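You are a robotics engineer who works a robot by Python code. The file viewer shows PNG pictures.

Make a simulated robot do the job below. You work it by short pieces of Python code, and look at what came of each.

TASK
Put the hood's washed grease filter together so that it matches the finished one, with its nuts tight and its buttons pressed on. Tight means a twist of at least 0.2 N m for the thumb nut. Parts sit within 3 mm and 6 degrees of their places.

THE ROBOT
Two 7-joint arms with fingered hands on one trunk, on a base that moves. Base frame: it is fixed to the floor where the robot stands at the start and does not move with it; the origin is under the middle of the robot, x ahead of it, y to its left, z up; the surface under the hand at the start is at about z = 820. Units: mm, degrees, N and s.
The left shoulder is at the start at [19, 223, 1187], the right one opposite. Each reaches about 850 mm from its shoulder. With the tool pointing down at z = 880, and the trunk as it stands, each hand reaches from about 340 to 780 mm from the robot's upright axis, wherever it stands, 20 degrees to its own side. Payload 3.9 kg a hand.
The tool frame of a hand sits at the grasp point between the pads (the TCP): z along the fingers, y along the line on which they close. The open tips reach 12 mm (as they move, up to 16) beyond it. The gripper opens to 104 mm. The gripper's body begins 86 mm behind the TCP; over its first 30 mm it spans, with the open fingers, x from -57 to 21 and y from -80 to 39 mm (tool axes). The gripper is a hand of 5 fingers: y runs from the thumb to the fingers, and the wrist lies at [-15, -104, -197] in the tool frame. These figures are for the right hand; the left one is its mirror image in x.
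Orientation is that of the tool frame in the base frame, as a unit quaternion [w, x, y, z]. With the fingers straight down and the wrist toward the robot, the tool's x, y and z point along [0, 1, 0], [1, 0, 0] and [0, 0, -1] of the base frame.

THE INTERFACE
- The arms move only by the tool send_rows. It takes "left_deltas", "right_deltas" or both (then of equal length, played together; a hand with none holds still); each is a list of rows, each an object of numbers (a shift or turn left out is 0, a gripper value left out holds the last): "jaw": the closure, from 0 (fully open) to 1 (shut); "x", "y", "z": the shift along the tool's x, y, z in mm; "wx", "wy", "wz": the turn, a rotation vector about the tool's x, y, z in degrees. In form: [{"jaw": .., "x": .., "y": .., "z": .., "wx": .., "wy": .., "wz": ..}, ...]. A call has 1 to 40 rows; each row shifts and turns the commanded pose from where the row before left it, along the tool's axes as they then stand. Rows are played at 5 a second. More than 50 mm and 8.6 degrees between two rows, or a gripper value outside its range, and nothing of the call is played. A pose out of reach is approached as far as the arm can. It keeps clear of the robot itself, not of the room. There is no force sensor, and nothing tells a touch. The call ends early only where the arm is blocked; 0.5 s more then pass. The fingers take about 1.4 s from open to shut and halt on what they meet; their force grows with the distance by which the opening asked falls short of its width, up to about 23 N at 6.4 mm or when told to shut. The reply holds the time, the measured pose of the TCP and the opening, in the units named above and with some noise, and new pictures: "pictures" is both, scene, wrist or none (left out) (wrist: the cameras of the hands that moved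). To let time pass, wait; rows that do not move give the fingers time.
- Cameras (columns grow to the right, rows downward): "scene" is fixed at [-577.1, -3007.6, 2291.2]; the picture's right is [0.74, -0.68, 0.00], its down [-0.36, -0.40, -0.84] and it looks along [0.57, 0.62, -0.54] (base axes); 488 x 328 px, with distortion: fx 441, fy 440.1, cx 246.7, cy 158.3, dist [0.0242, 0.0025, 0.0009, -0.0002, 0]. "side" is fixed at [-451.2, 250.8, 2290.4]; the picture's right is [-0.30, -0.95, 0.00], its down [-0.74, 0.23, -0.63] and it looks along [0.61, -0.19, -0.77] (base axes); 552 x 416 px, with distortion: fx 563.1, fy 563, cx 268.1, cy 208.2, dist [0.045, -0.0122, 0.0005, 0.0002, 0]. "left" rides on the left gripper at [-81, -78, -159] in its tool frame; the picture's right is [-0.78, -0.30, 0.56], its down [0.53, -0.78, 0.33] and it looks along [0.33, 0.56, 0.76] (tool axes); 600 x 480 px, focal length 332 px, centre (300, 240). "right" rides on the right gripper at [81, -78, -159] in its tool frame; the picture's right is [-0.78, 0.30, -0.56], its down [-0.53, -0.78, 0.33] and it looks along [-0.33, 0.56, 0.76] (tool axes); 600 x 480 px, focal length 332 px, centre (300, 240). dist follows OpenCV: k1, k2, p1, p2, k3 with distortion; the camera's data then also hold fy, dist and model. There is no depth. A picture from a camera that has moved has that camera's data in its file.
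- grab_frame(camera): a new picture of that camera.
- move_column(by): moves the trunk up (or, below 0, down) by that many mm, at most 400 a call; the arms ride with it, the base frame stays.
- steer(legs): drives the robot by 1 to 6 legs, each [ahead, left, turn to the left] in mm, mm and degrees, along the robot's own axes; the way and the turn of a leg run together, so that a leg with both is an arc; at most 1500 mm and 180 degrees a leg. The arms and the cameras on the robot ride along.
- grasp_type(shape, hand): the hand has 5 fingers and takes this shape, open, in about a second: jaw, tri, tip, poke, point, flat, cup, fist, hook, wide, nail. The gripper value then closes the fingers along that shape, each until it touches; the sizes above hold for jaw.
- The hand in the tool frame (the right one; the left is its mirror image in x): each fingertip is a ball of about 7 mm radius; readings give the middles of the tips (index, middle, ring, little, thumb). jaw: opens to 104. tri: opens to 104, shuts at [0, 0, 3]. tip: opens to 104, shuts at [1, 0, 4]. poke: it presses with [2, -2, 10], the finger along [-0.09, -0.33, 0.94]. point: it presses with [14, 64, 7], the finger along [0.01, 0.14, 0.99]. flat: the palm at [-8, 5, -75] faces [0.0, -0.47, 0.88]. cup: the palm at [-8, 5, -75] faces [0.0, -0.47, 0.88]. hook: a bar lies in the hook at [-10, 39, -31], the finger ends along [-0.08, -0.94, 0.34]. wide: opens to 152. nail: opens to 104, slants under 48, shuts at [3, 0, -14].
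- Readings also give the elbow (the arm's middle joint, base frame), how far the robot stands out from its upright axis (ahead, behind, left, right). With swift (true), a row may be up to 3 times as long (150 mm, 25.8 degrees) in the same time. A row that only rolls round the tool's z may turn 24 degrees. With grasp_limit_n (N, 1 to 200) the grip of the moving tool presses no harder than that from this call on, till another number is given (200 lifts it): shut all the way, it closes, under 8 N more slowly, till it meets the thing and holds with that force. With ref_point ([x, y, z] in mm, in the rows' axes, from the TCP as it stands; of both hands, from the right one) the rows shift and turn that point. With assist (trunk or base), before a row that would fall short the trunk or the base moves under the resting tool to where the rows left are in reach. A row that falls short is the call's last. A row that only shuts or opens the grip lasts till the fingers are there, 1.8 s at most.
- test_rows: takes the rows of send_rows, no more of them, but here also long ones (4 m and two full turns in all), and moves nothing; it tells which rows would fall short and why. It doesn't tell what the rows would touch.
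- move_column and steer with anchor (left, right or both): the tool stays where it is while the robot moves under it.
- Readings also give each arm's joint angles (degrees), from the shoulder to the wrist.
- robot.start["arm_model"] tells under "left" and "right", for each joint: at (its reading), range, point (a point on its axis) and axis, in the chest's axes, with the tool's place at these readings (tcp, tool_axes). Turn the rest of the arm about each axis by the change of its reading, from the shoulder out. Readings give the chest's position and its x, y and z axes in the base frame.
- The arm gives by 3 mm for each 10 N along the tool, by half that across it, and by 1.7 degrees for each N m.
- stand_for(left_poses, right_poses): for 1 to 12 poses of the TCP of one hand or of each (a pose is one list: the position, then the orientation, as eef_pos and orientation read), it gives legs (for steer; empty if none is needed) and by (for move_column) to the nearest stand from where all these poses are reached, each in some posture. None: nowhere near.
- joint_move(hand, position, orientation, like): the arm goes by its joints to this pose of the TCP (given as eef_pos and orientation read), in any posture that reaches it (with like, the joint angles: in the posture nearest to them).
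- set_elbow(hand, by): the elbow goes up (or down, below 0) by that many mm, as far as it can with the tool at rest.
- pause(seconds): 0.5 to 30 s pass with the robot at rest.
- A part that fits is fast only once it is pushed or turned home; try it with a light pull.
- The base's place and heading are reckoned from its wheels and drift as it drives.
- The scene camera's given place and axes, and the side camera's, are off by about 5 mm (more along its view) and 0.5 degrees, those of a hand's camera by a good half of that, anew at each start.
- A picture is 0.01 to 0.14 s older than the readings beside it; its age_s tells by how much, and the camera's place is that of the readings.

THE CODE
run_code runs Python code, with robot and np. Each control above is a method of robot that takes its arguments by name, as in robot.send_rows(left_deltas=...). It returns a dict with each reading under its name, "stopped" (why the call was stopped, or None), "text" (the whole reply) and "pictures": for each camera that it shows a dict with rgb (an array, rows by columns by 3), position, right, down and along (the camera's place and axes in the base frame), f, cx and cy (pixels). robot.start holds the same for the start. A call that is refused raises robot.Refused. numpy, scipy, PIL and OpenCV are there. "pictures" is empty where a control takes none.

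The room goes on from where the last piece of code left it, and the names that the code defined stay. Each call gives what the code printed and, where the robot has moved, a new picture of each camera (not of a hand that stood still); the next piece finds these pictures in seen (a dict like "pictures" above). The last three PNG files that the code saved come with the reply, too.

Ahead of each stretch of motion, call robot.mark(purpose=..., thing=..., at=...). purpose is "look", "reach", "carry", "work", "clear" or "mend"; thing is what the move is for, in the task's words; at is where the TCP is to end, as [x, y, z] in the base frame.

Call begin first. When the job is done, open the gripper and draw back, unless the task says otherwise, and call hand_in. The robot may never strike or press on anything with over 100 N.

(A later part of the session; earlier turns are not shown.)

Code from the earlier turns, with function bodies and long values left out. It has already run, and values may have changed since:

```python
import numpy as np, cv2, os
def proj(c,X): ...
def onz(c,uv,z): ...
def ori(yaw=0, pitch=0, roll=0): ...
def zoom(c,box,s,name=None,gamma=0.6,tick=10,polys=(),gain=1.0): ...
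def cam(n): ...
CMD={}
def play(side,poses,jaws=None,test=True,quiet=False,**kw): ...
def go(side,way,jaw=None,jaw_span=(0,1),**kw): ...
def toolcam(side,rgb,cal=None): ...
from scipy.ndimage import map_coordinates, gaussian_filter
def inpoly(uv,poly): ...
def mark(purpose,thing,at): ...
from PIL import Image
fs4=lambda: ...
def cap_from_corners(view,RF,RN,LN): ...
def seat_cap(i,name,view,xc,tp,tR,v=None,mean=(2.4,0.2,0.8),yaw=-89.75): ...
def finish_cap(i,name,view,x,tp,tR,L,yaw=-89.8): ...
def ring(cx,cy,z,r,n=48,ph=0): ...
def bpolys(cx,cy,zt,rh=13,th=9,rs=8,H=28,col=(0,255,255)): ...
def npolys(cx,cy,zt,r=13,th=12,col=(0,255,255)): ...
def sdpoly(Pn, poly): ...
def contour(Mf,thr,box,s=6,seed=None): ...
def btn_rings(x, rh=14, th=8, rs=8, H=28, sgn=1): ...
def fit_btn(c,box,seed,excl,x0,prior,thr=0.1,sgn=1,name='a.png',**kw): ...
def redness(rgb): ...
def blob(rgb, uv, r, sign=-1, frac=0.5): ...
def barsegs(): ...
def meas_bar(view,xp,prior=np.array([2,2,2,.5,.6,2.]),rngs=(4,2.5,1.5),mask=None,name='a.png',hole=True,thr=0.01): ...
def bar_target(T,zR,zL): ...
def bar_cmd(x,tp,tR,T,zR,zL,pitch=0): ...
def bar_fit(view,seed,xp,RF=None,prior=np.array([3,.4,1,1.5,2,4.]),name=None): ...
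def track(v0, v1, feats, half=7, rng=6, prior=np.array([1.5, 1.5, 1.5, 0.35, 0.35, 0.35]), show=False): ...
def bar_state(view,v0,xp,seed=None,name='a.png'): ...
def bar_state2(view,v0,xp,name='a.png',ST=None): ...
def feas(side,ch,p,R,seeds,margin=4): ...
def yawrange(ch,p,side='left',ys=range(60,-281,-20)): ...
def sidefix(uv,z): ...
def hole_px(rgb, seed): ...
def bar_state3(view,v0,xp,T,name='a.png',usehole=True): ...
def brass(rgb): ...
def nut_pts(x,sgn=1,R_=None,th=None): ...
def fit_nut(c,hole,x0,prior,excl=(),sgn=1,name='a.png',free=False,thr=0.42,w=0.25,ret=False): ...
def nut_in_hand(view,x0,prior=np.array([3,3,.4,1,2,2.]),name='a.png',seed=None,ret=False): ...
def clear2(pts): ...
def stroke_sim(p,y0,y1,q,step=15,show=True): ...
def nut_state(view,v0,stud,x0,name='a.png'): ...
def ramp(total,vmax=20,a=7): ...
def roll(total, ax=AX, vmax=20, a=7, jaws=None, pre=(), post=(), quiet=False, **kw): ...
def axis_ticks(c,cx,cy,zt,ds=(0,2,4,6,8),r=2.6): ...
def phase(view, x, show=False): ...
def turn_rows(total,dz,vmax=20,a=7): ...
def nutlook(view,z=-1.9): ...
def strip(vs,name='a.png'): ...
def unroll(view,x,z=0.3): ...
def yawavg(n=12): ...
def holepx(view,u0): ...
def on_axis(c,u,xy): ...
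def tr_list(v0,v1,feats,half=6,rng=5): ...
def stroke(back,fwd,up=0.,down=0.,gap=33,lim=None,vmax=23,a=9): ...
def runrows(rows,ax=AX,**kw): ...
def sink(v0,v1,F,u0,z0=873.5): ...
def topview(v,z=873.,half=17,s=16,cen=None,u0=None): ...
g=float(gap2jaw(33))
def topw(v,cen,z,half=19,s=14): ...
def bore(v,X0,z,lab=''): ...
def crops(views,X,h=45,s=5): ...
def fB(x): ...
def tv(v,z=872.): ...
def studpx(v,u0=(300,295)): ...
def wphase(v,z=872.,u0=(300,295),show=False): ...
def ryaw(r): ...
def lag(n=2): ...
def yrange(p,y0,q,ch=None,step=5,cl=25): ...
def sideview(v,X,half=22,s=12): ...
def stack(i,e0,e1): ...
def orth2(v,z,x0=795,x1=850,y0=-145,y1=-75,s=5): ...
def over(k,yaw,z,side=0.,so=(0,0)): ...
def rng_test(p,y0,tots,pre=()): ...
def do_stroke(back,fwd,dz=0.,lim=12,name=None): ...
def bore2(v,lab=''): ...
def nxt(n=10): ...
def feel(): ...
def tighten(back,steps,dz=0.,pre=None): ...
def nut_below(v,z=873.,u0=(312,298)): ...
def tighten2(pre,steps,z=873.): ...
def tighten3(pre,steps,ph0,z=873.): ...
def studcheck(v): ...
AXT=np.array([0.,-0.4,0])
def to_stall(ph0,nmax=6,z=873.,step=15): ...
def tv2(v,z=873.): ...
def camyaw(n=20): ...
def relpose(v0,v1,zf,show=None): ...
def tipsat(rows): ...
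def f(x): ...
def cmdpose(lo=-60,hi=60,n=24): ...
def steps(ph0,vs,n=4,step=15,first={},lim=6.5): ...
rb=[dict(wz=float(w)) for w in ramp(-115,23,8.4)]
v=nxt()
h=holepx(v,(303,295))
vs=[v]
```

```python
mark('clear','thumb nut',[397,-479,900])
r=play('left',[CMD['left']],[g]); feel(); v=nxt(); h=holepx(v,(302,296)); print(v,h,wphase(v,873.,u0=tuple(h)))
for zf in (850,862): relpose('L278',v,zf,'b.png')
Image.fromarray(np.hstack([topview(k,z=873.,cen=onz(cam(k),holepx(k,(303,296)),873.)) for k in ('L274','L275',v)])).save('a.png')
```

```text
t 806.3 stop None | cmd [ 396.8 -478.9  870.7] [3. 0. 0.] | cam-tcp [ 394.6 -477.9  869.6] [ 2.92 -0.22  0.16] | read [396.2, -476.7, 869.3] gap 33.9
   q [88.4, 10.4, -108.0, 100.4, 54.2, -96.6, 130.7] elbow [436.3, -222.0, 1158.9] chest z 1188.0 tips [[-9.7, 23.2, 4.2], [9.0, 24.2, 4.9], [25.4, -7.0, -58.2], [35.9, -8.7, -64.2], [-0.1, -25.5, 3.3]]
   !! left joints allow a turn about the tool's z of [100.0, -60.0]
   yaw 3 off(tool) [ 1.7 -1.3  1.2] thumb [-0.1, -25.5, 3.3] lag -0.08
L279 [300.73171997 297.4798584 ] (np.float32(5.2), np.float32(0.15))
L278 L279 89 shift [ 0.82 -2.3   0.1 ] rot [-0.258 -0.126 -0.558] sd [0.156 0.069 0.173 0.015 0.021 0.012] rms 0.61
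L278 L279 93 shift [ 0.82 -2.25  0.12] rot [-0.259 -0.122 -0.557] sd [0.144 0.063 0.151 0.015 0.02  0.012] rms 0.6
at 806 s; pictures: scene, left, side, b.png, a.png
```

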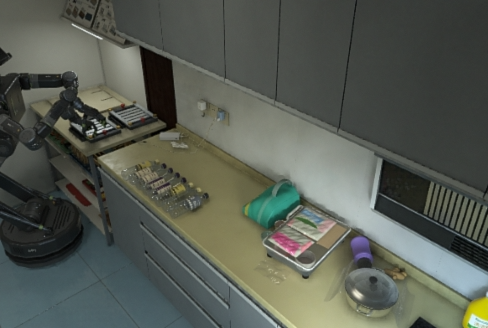

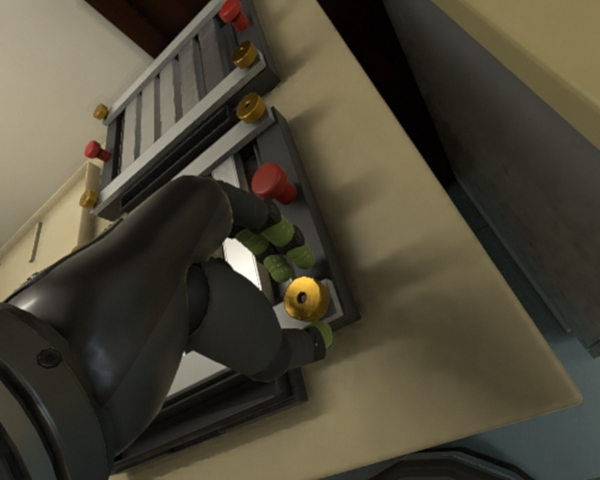

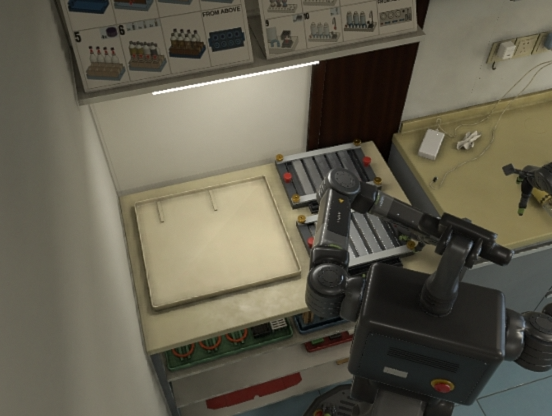

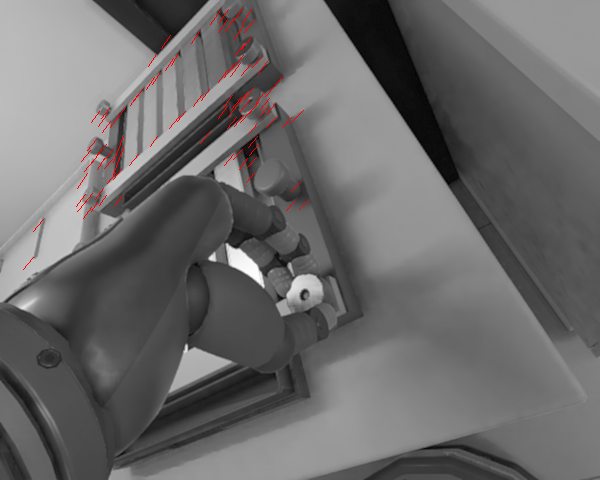

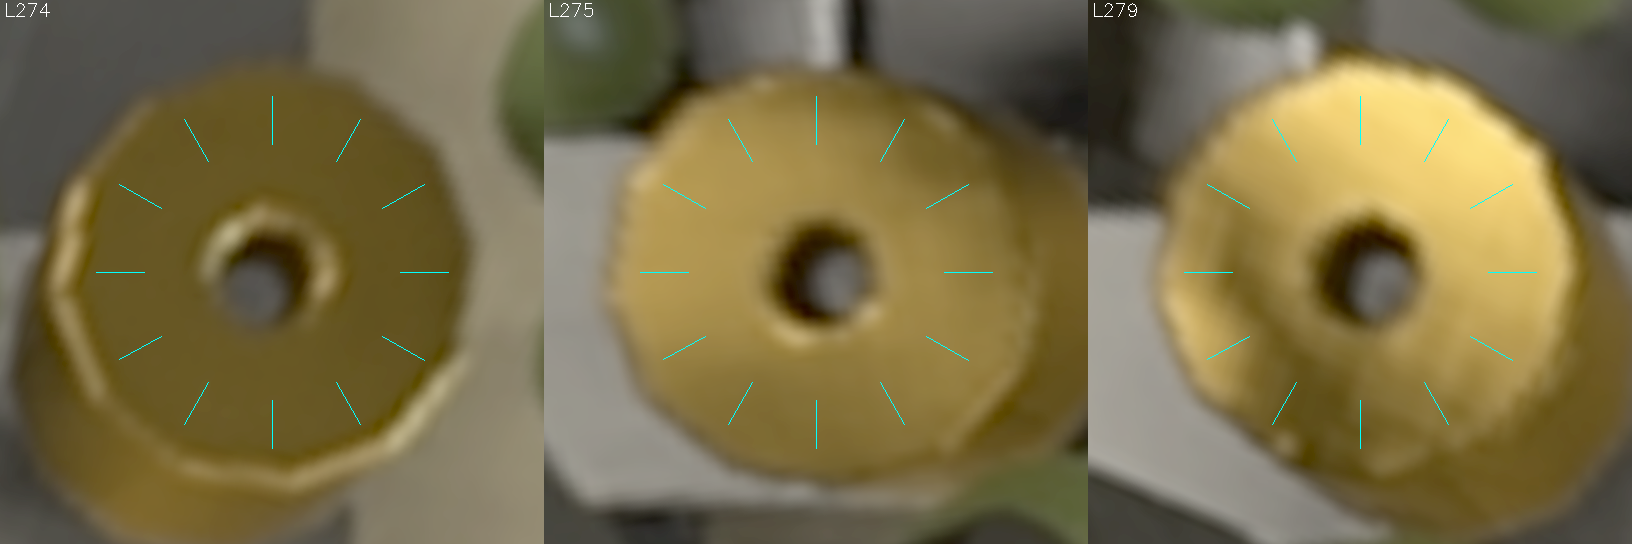

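```python
Image.fromarray(np.hstack([zoom(cam('L266'),(270,260,370,350),6,gamma=0.5),zoom(cam('L275'),(270,260,370,350),6,gamma=0.5),zoom(cam('L279'),(270,260,370,350),6,gamma=0.5)])).save('a.png')
Image.fromarray(np.hstack([zoom(cam('L274'),(270,250,370,350),7,gamma=0.5),zoom(cam('L265'),(270,250,370,350),7,gamma=0.5)])).save('b.png')
```

```text
at 806 s; pictures: a.png, b.png
```

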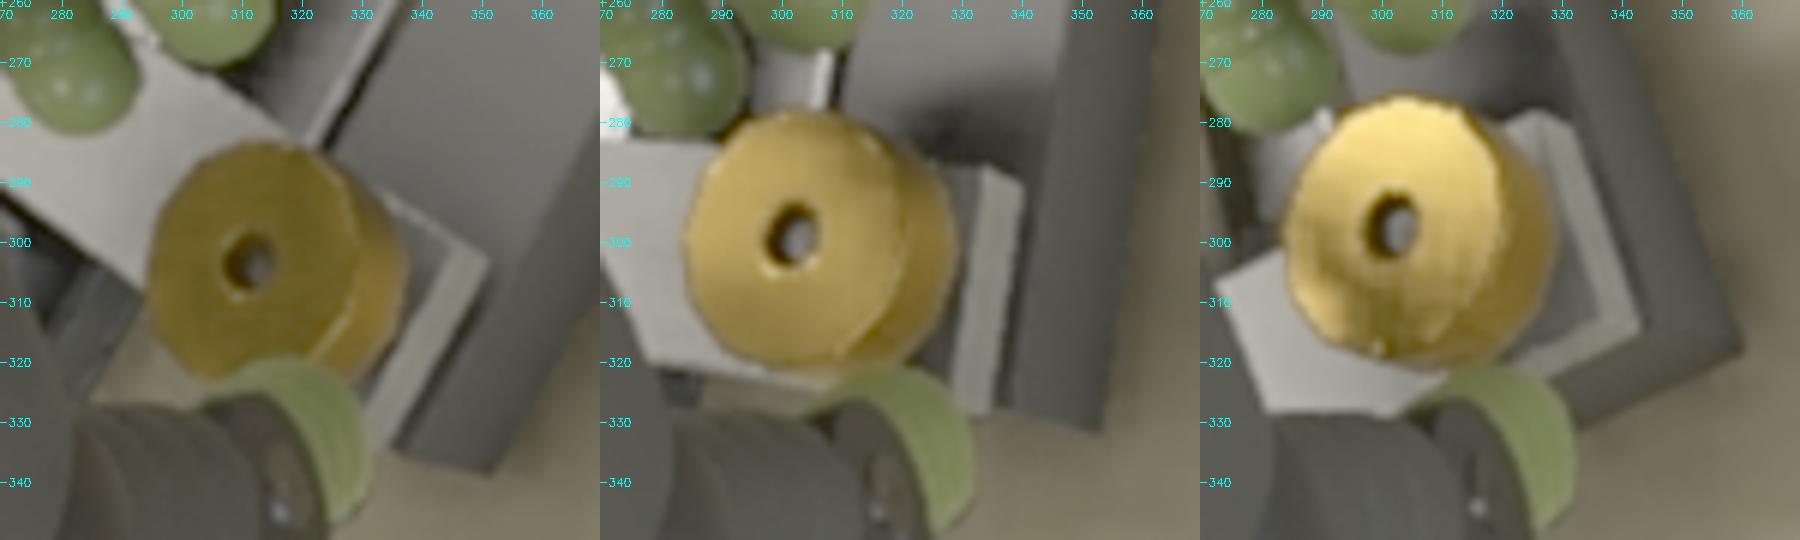

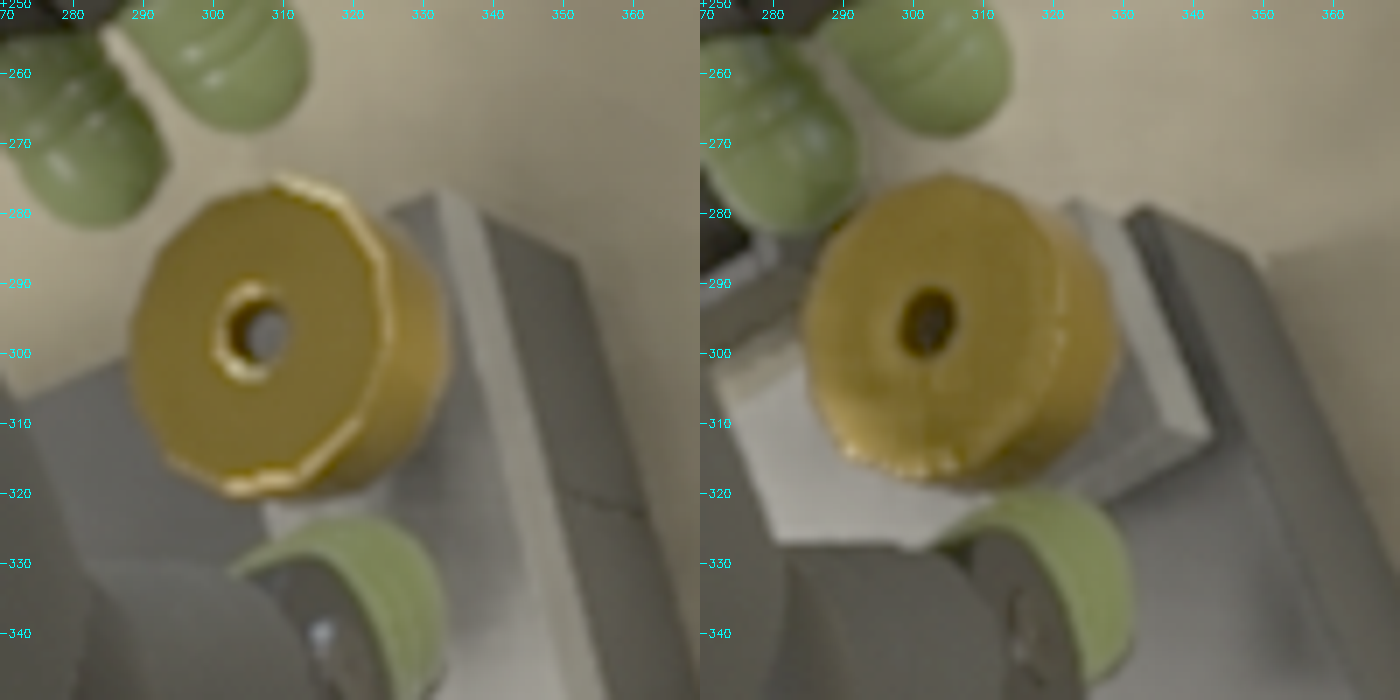

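```python
ims=[]
for k,u in (('L261',(312,299)),('L264',(305,295)),('L266',(310,303)),('L275',(301,298)),('L279',(301,297)),('L252',(302,295))):
    h=holepx(k,u); b=(int(h[0])-10,int(h[1])-10,int(h[0])+10,int(h[1])+10); im=zoom(cam(k),b,16,gamma=0.45,tick=0); cv2.putText(im,k,(4,16),0,0.6,(255,255,255),1); ims.append(im)
Image.fromarray(np.hstack(ims)).save('a.png')
Image.fromarray(np.vstack([np.hstack([zoom(cam('L266'),(420,5,520,95),7,gamma=0.5),zoom(cam('L275'),(310,15,410,105),7,gamma=0.5)]),np.hstack([zoom(cam('L261'),(290,255,390,345),7,gamma=0.5),zoom(cam('L261'),(300,150,400,240),7,gamma=0.5)])])).save('b.png')
```

```text
at 806 s; pictures: a.png, b.png
```

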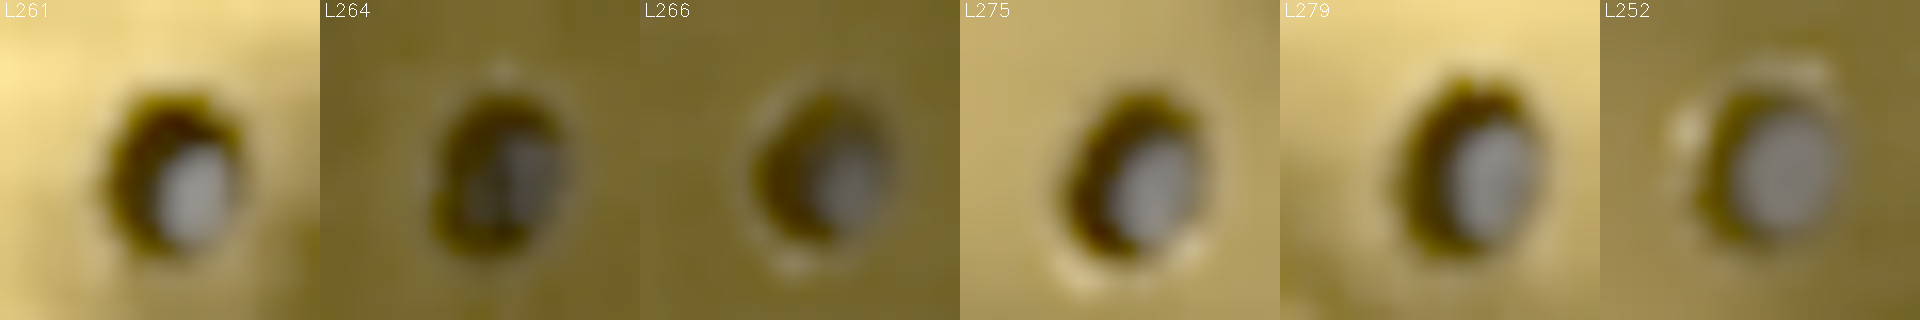

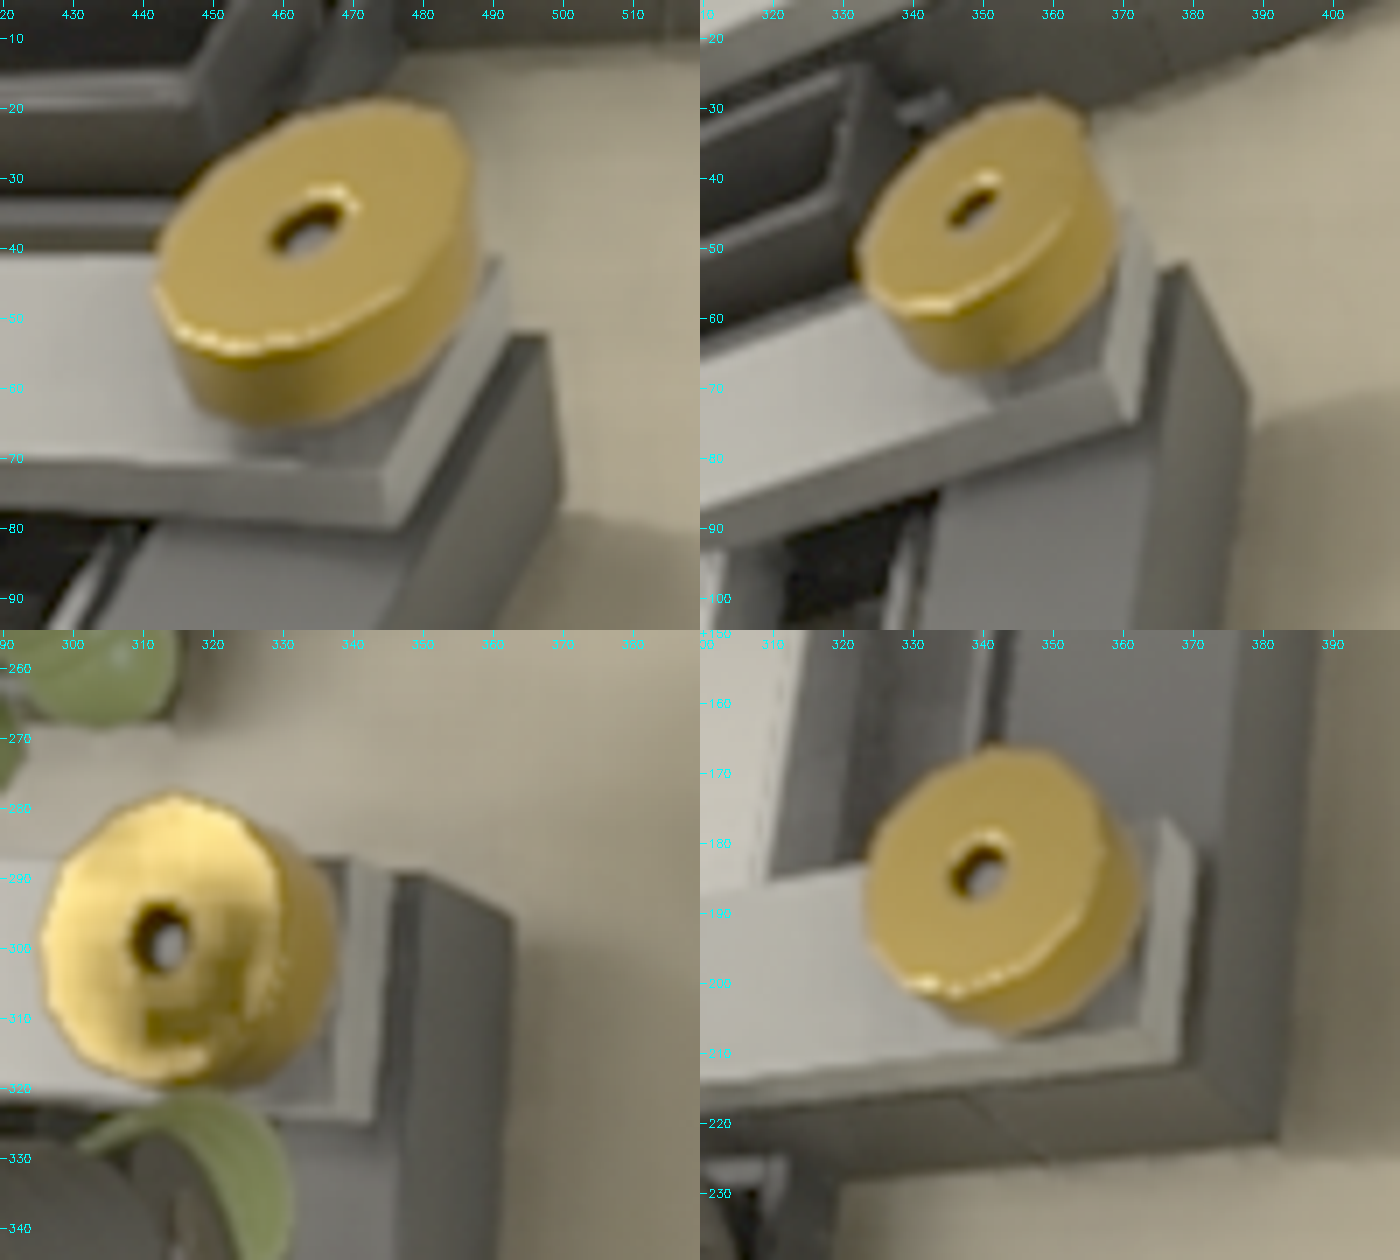

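```python
HM=np.array([(0,295),(175,172),(222,172),(300,220),(322,262),(338,335),(325,365),(265,385),(195,352),(165,420),(115,480),(0,480)],float)
tc0=toolcam('left',None)
pts=np.array([(x_,y_,860.) for x_ in np.linspace(345,612,7) for y_ in np.linspace(-497,-168,7)])
best=[]
for yaw in (0,15,30,45,55):
    for x_ in (280,320,360,400):
        for y_ in (-250,-300,-350,-400,-450):
            for z_ in (980,1020,1060):
                R=ori(yaw); q=(pts-[x_,y_,z_])@R; uv=proj(tc0,q)
                ok=(uv[:,0]>3)&(uv[:,0]<597)&(uv[:,1]>3)&(uv[:,1]<477)&~inpoly(uv,HM); best.append((ok.mean().round(2),yaw,x_,y_,z_))
best.sort(reverse=True); print(best[:25])
```

```text
[(np.float64(0.96), 55, 280, -450, 1060), (np.float64(0.94), 55, 280, -450, 1020), (np.float64(0.94), 45, 280, -400, 1060), (np.float64(0.94), 45, 280, -400, 1020), (np.float64(0.92), 55, 320, -450, 1060), (np.float64(0.92), 55, 280, -450, 980), (np.float64(0.92), 30, 280, -350, 1060), (np.float64(0.9), 55, 320, -400, 1060), (np.float64(0.9), 55, 320, -450, 1020), (np.float64(0.9), 55, 320, -450, 980), (np.float64(0.9), 55, 280, -400, 1060), (np.float64(0.9), 55, 280, -400, 1020), (np.float64(0.9), 45, 320, -400, 1060), (np.float64(0.9), 45, 320, -400, 1020), (np.float64(0.9), 45, 280, -450, 1060), (np.float64(0.9), 45, 280, -450, 1020), (np.float64(0.9), 30, 280, -350, 1020), (np.float64(0.9), 15, 280, -250, 1060), (np.float64(0.9), 15, 280, -300, 1060), (np.float64(0.9), 0, 280, -250, 1060), (np.float64(0.88), 55, 320, -400, 1020), (np.float64(0.88), 55, 320, -400, 980), (np.float64(0.88), 45, 320, -400, 980), (np.float64(0.88), 45, 280, -400, 980), (np.float64(0.88), 45, 280, -450, 980)]
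at 806 s; pictures: none, as the robot has not moved
```

```python
p0,R0=CMD['left']; tgt=np.array([335.,-375.,1010.])
mark('clear','grease filter',tgt)
r=go('left',[(np.r_[p0[:2],900.],R0),(np.array([380,-450,960.]),ori(18)),(tgt,ori(38))],jaw=0.,jaw_span=(0.4,1),wmax=8.4,blend=20)
v=nxt(20); print(v)
Image.fromarray(zoom(cam(v),(0,0,600,480),2.5,gamma=0.6,tick=50)).save('a.png')
s=robot.grab_frame(camera='side')['pictures']['side']
acc=np.mean([robot.grab_frame(camera='side')['pictures']['side']['rgb'].astype(float) for i in range(10)],0)
Image.fromarray((255*(acc/255)**0.7).astype(np.uint8)).crop((255,125,445,295)).resize((1330,1190),Image.BICUBIC).save('b.png')
```

```text
t 808.5 stop None | cmd [ 335. -375. 1010.] [38.  0.  0.] | cam-tcp [ 333.2 -374.3 1011.8] [38.29 -0.16 -0.31] | read [332.8, -371.8, 1010.4] gap 96.8
   q [119.4, 9.9, -110.9, 117.5, 102.2, -101.4, 170.6] elbow [411.0, -200.1, 1330.3] chest z 1186.8 tips [[-9.2, 55.8, 4.2], [8.6, 55.8, 4.0], [24.4, -7.5, -55.9], [35.7, -8.2, -62.3], [-0.1, -57.5, 2.2]]
   !! left joints allow a turn about the tool's z of [340.0, -50.0]
L280
at 809 s; pictures: scene, left, side, a.png, b.png
```

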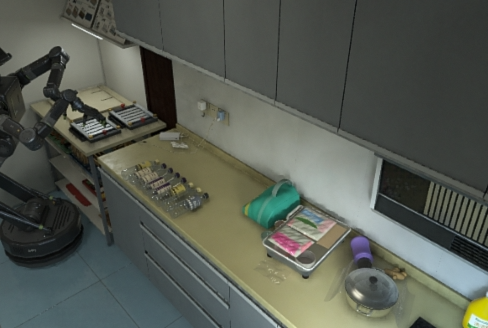

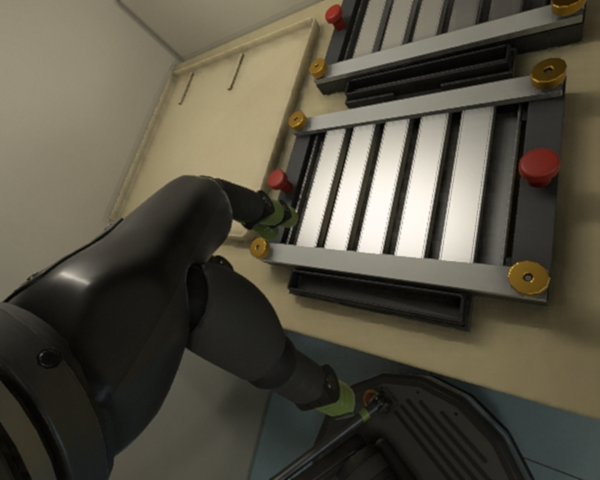

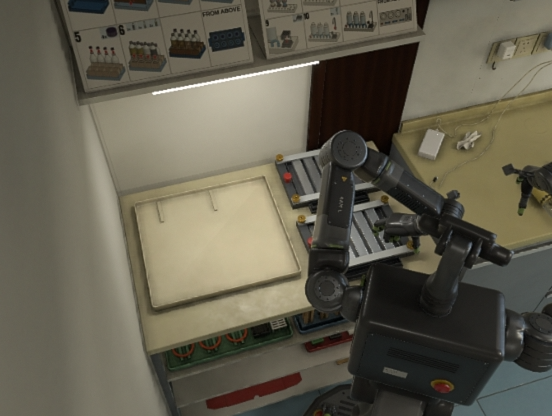

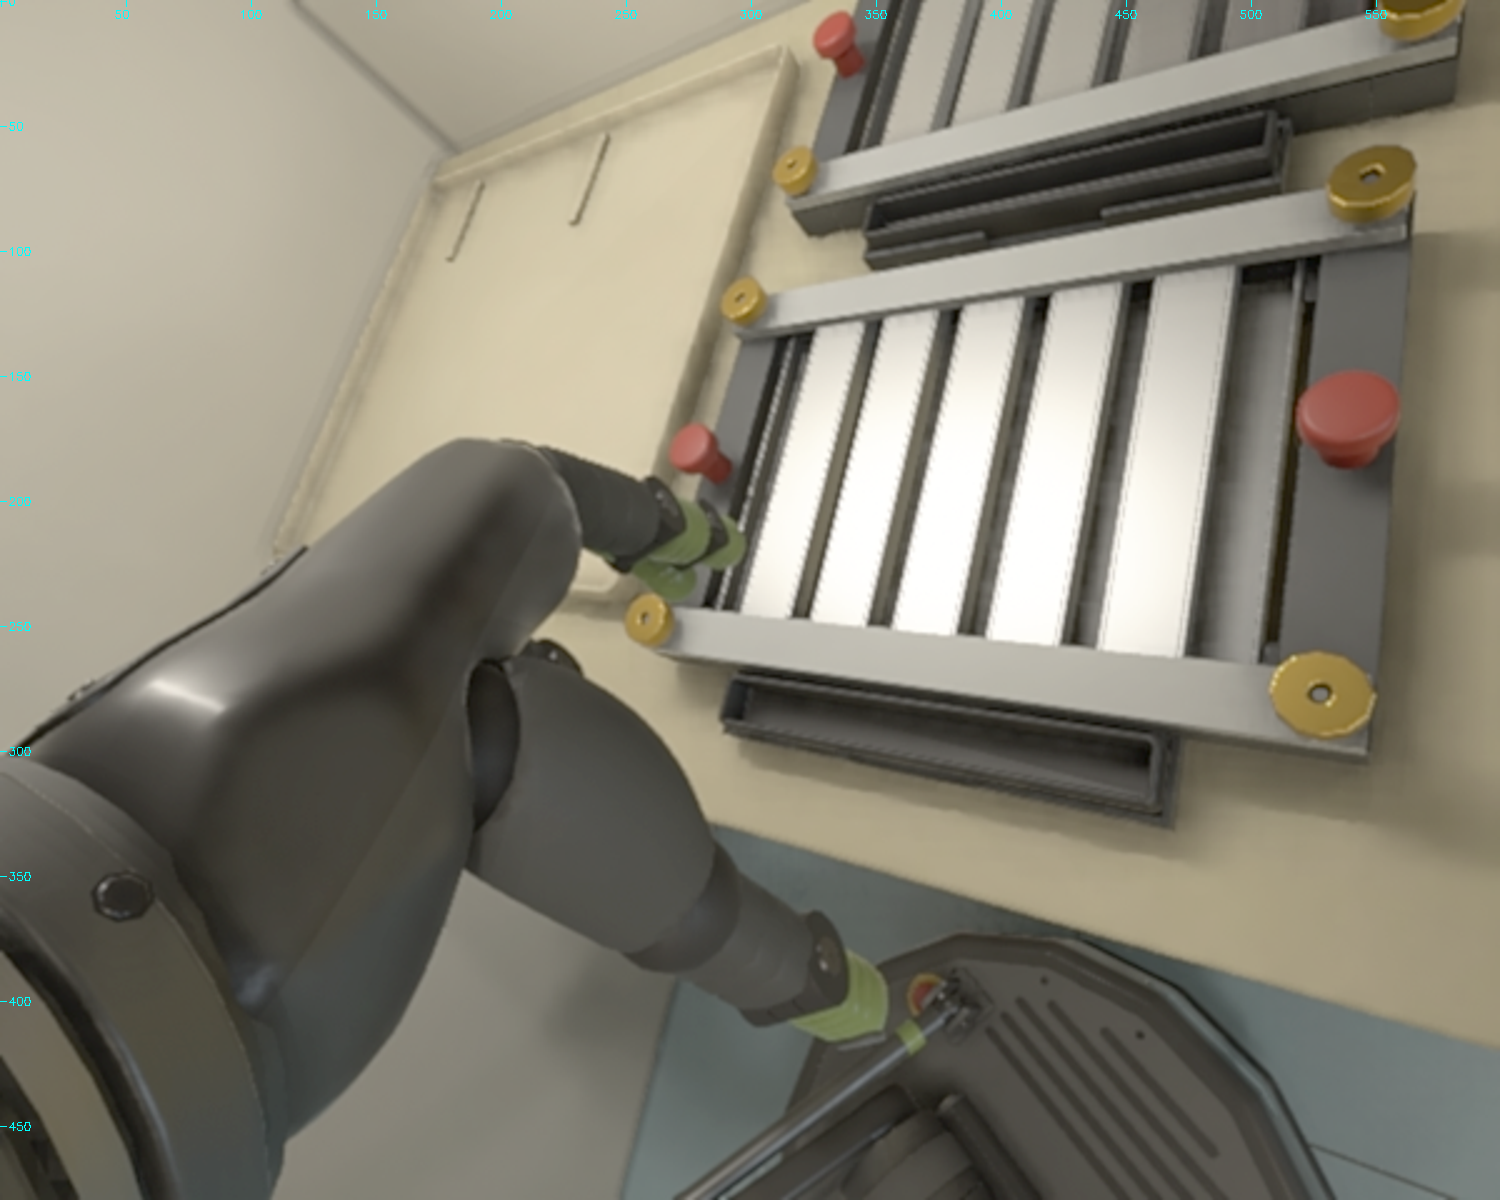

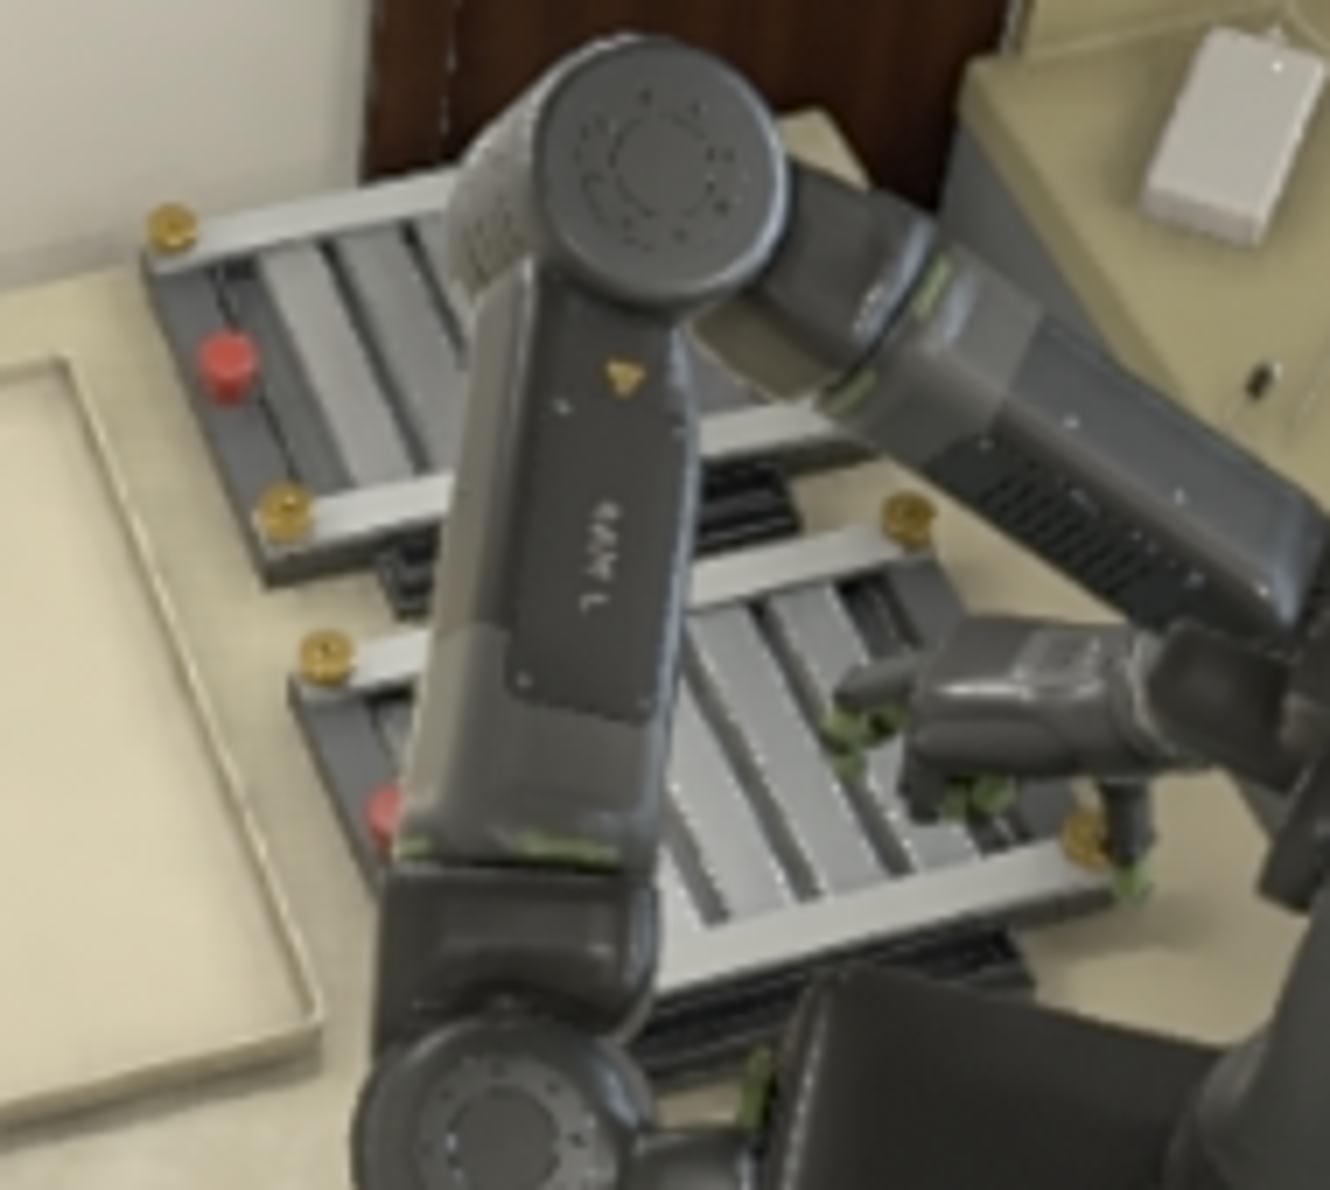

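```python
def rect(v,z,xr=(330,790),yr=(-520,-150),s=3,gamma=0.8):
    c=cam(v); X,Y=np.meshgrid(np.arange(xr[1],xr[0],-1/s),np.arange(yr[1],yr[0],-1/s),indexing='ij')
    uv=proj(c,np.stack([X,Y,np.full_like(X,z)],-1).reshape(-1,3)).reshape(*X.shape,2).astype(np.float32)
    im=cv2.remap(c['rgb'].astype(np.float32),uv[...,0],uv[...,1],cv2.INTER_CUBIC); im=(255*(np.clip(im,0,255)/255)**gamma).astype(np.uint8)
    for y_ in range(yr[0],yr[1],20): cv2.line(im,(int((yr[1]-y_)*s),0),(int((yr[1]-y_)*s),8),(0,255,255),1); cv2.putText(im,str(y_),(int((yr[1]-y_)*s)-16,20),0,0.38,(0,255,255),1)
    for x_ in range(xr[0]+10,xr[1],20): cv2.putText(im,str(x_),(2,int((xr[1]-x_)*s)+4),0,0.38,(0,255,255),1)
    return im
Image.fromarray(rect('L280',852.8)).save('a.png')
c=cam('L280')
H={k:onz(c,holepx('L280',u),z) for k,u,z in (('NL',(258,247),873),('FL',(296,119.5),873),('NR',(528,277),874.2),('FR',(548.5,70.5),874.7))}
print({k:h.round(1) for k,h in H.items()})
G=c['rgb'].astype(np.float32).mean(-1)
for x_ in (430,497,565,720,740):
    ys=np.arange(-200,-470,-0.25); uv=proj(c,np.c_[np.full_like(ys,x_),ys,np.full_like(ys,852.8)]).astype(np.float32)
    p=cv2.remap(G,uv[None,:,0],uv[None,:,1],cv2.INTER_CUBIC)[0]; d=np.gradient(gaussian_filter(p,2))
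    from scipy.signal import find_peaks
    up=find_peaks(d,height=0.3*d.max(),distance=80)[0]; dn=find_peaks(-d,height=0.3*(-d).max(),distance=80)[0]
    print(x_,'left edges',ys[up],'right edges',ys[dn])
```

```text
{'NL': array([ 404.3, -169. ,  873. ]), 'FL': array([ 575.3, -201.7,  873. ]), 'NR': array([ 393.9, -477.2,  874.2]), 'FR': array([ 589.6, -477.5,  874.7])}
430 left edges [-229.5  -272.25 -315.5  -360.   -404.25 -463.5 ] right edges [-216.5  -260.5  -302.75 -346.75 -390.25 -434.25 -457.5 ]
497 left edges [-229.   -272.   -315.75 -360.   -404.  ] right edges [-260.   -302.75 -346.5  -390.   -434.25 -457.25]
565 left edges [-228.75 -271.25 -315.75 -359.5  -403.5  -455.25] right edges [-260.75 -302.25 -347.   -390.5  -434.   -457.5 ]
720 left edges [-240.5  -284.25 -328.75 -372.25 -416.25] right edges [-214.5  -271.75 -315.   -358.75 -402.75 -431.  ]
740 left edges [-240.75 -284.5  -329.25 -373.25] right edges [-214.75 -272.   -315.5  -359.75 -389.25]
at 809 s; pictures: a.png
```

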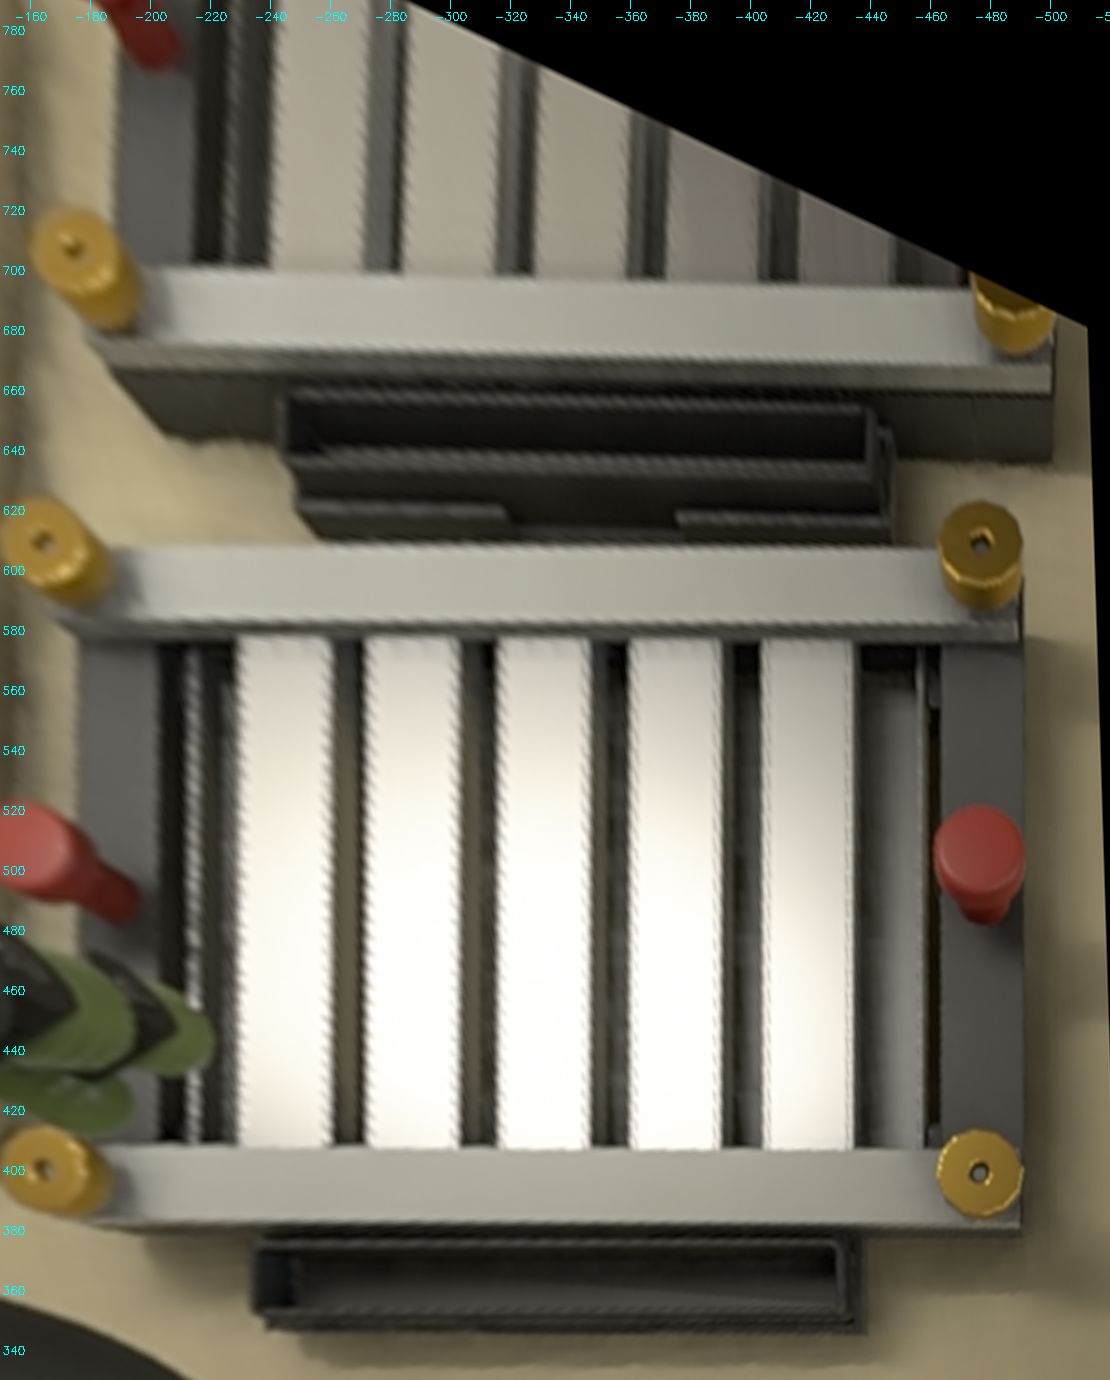

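Request:
hand_in()

```text
Handed in.
```

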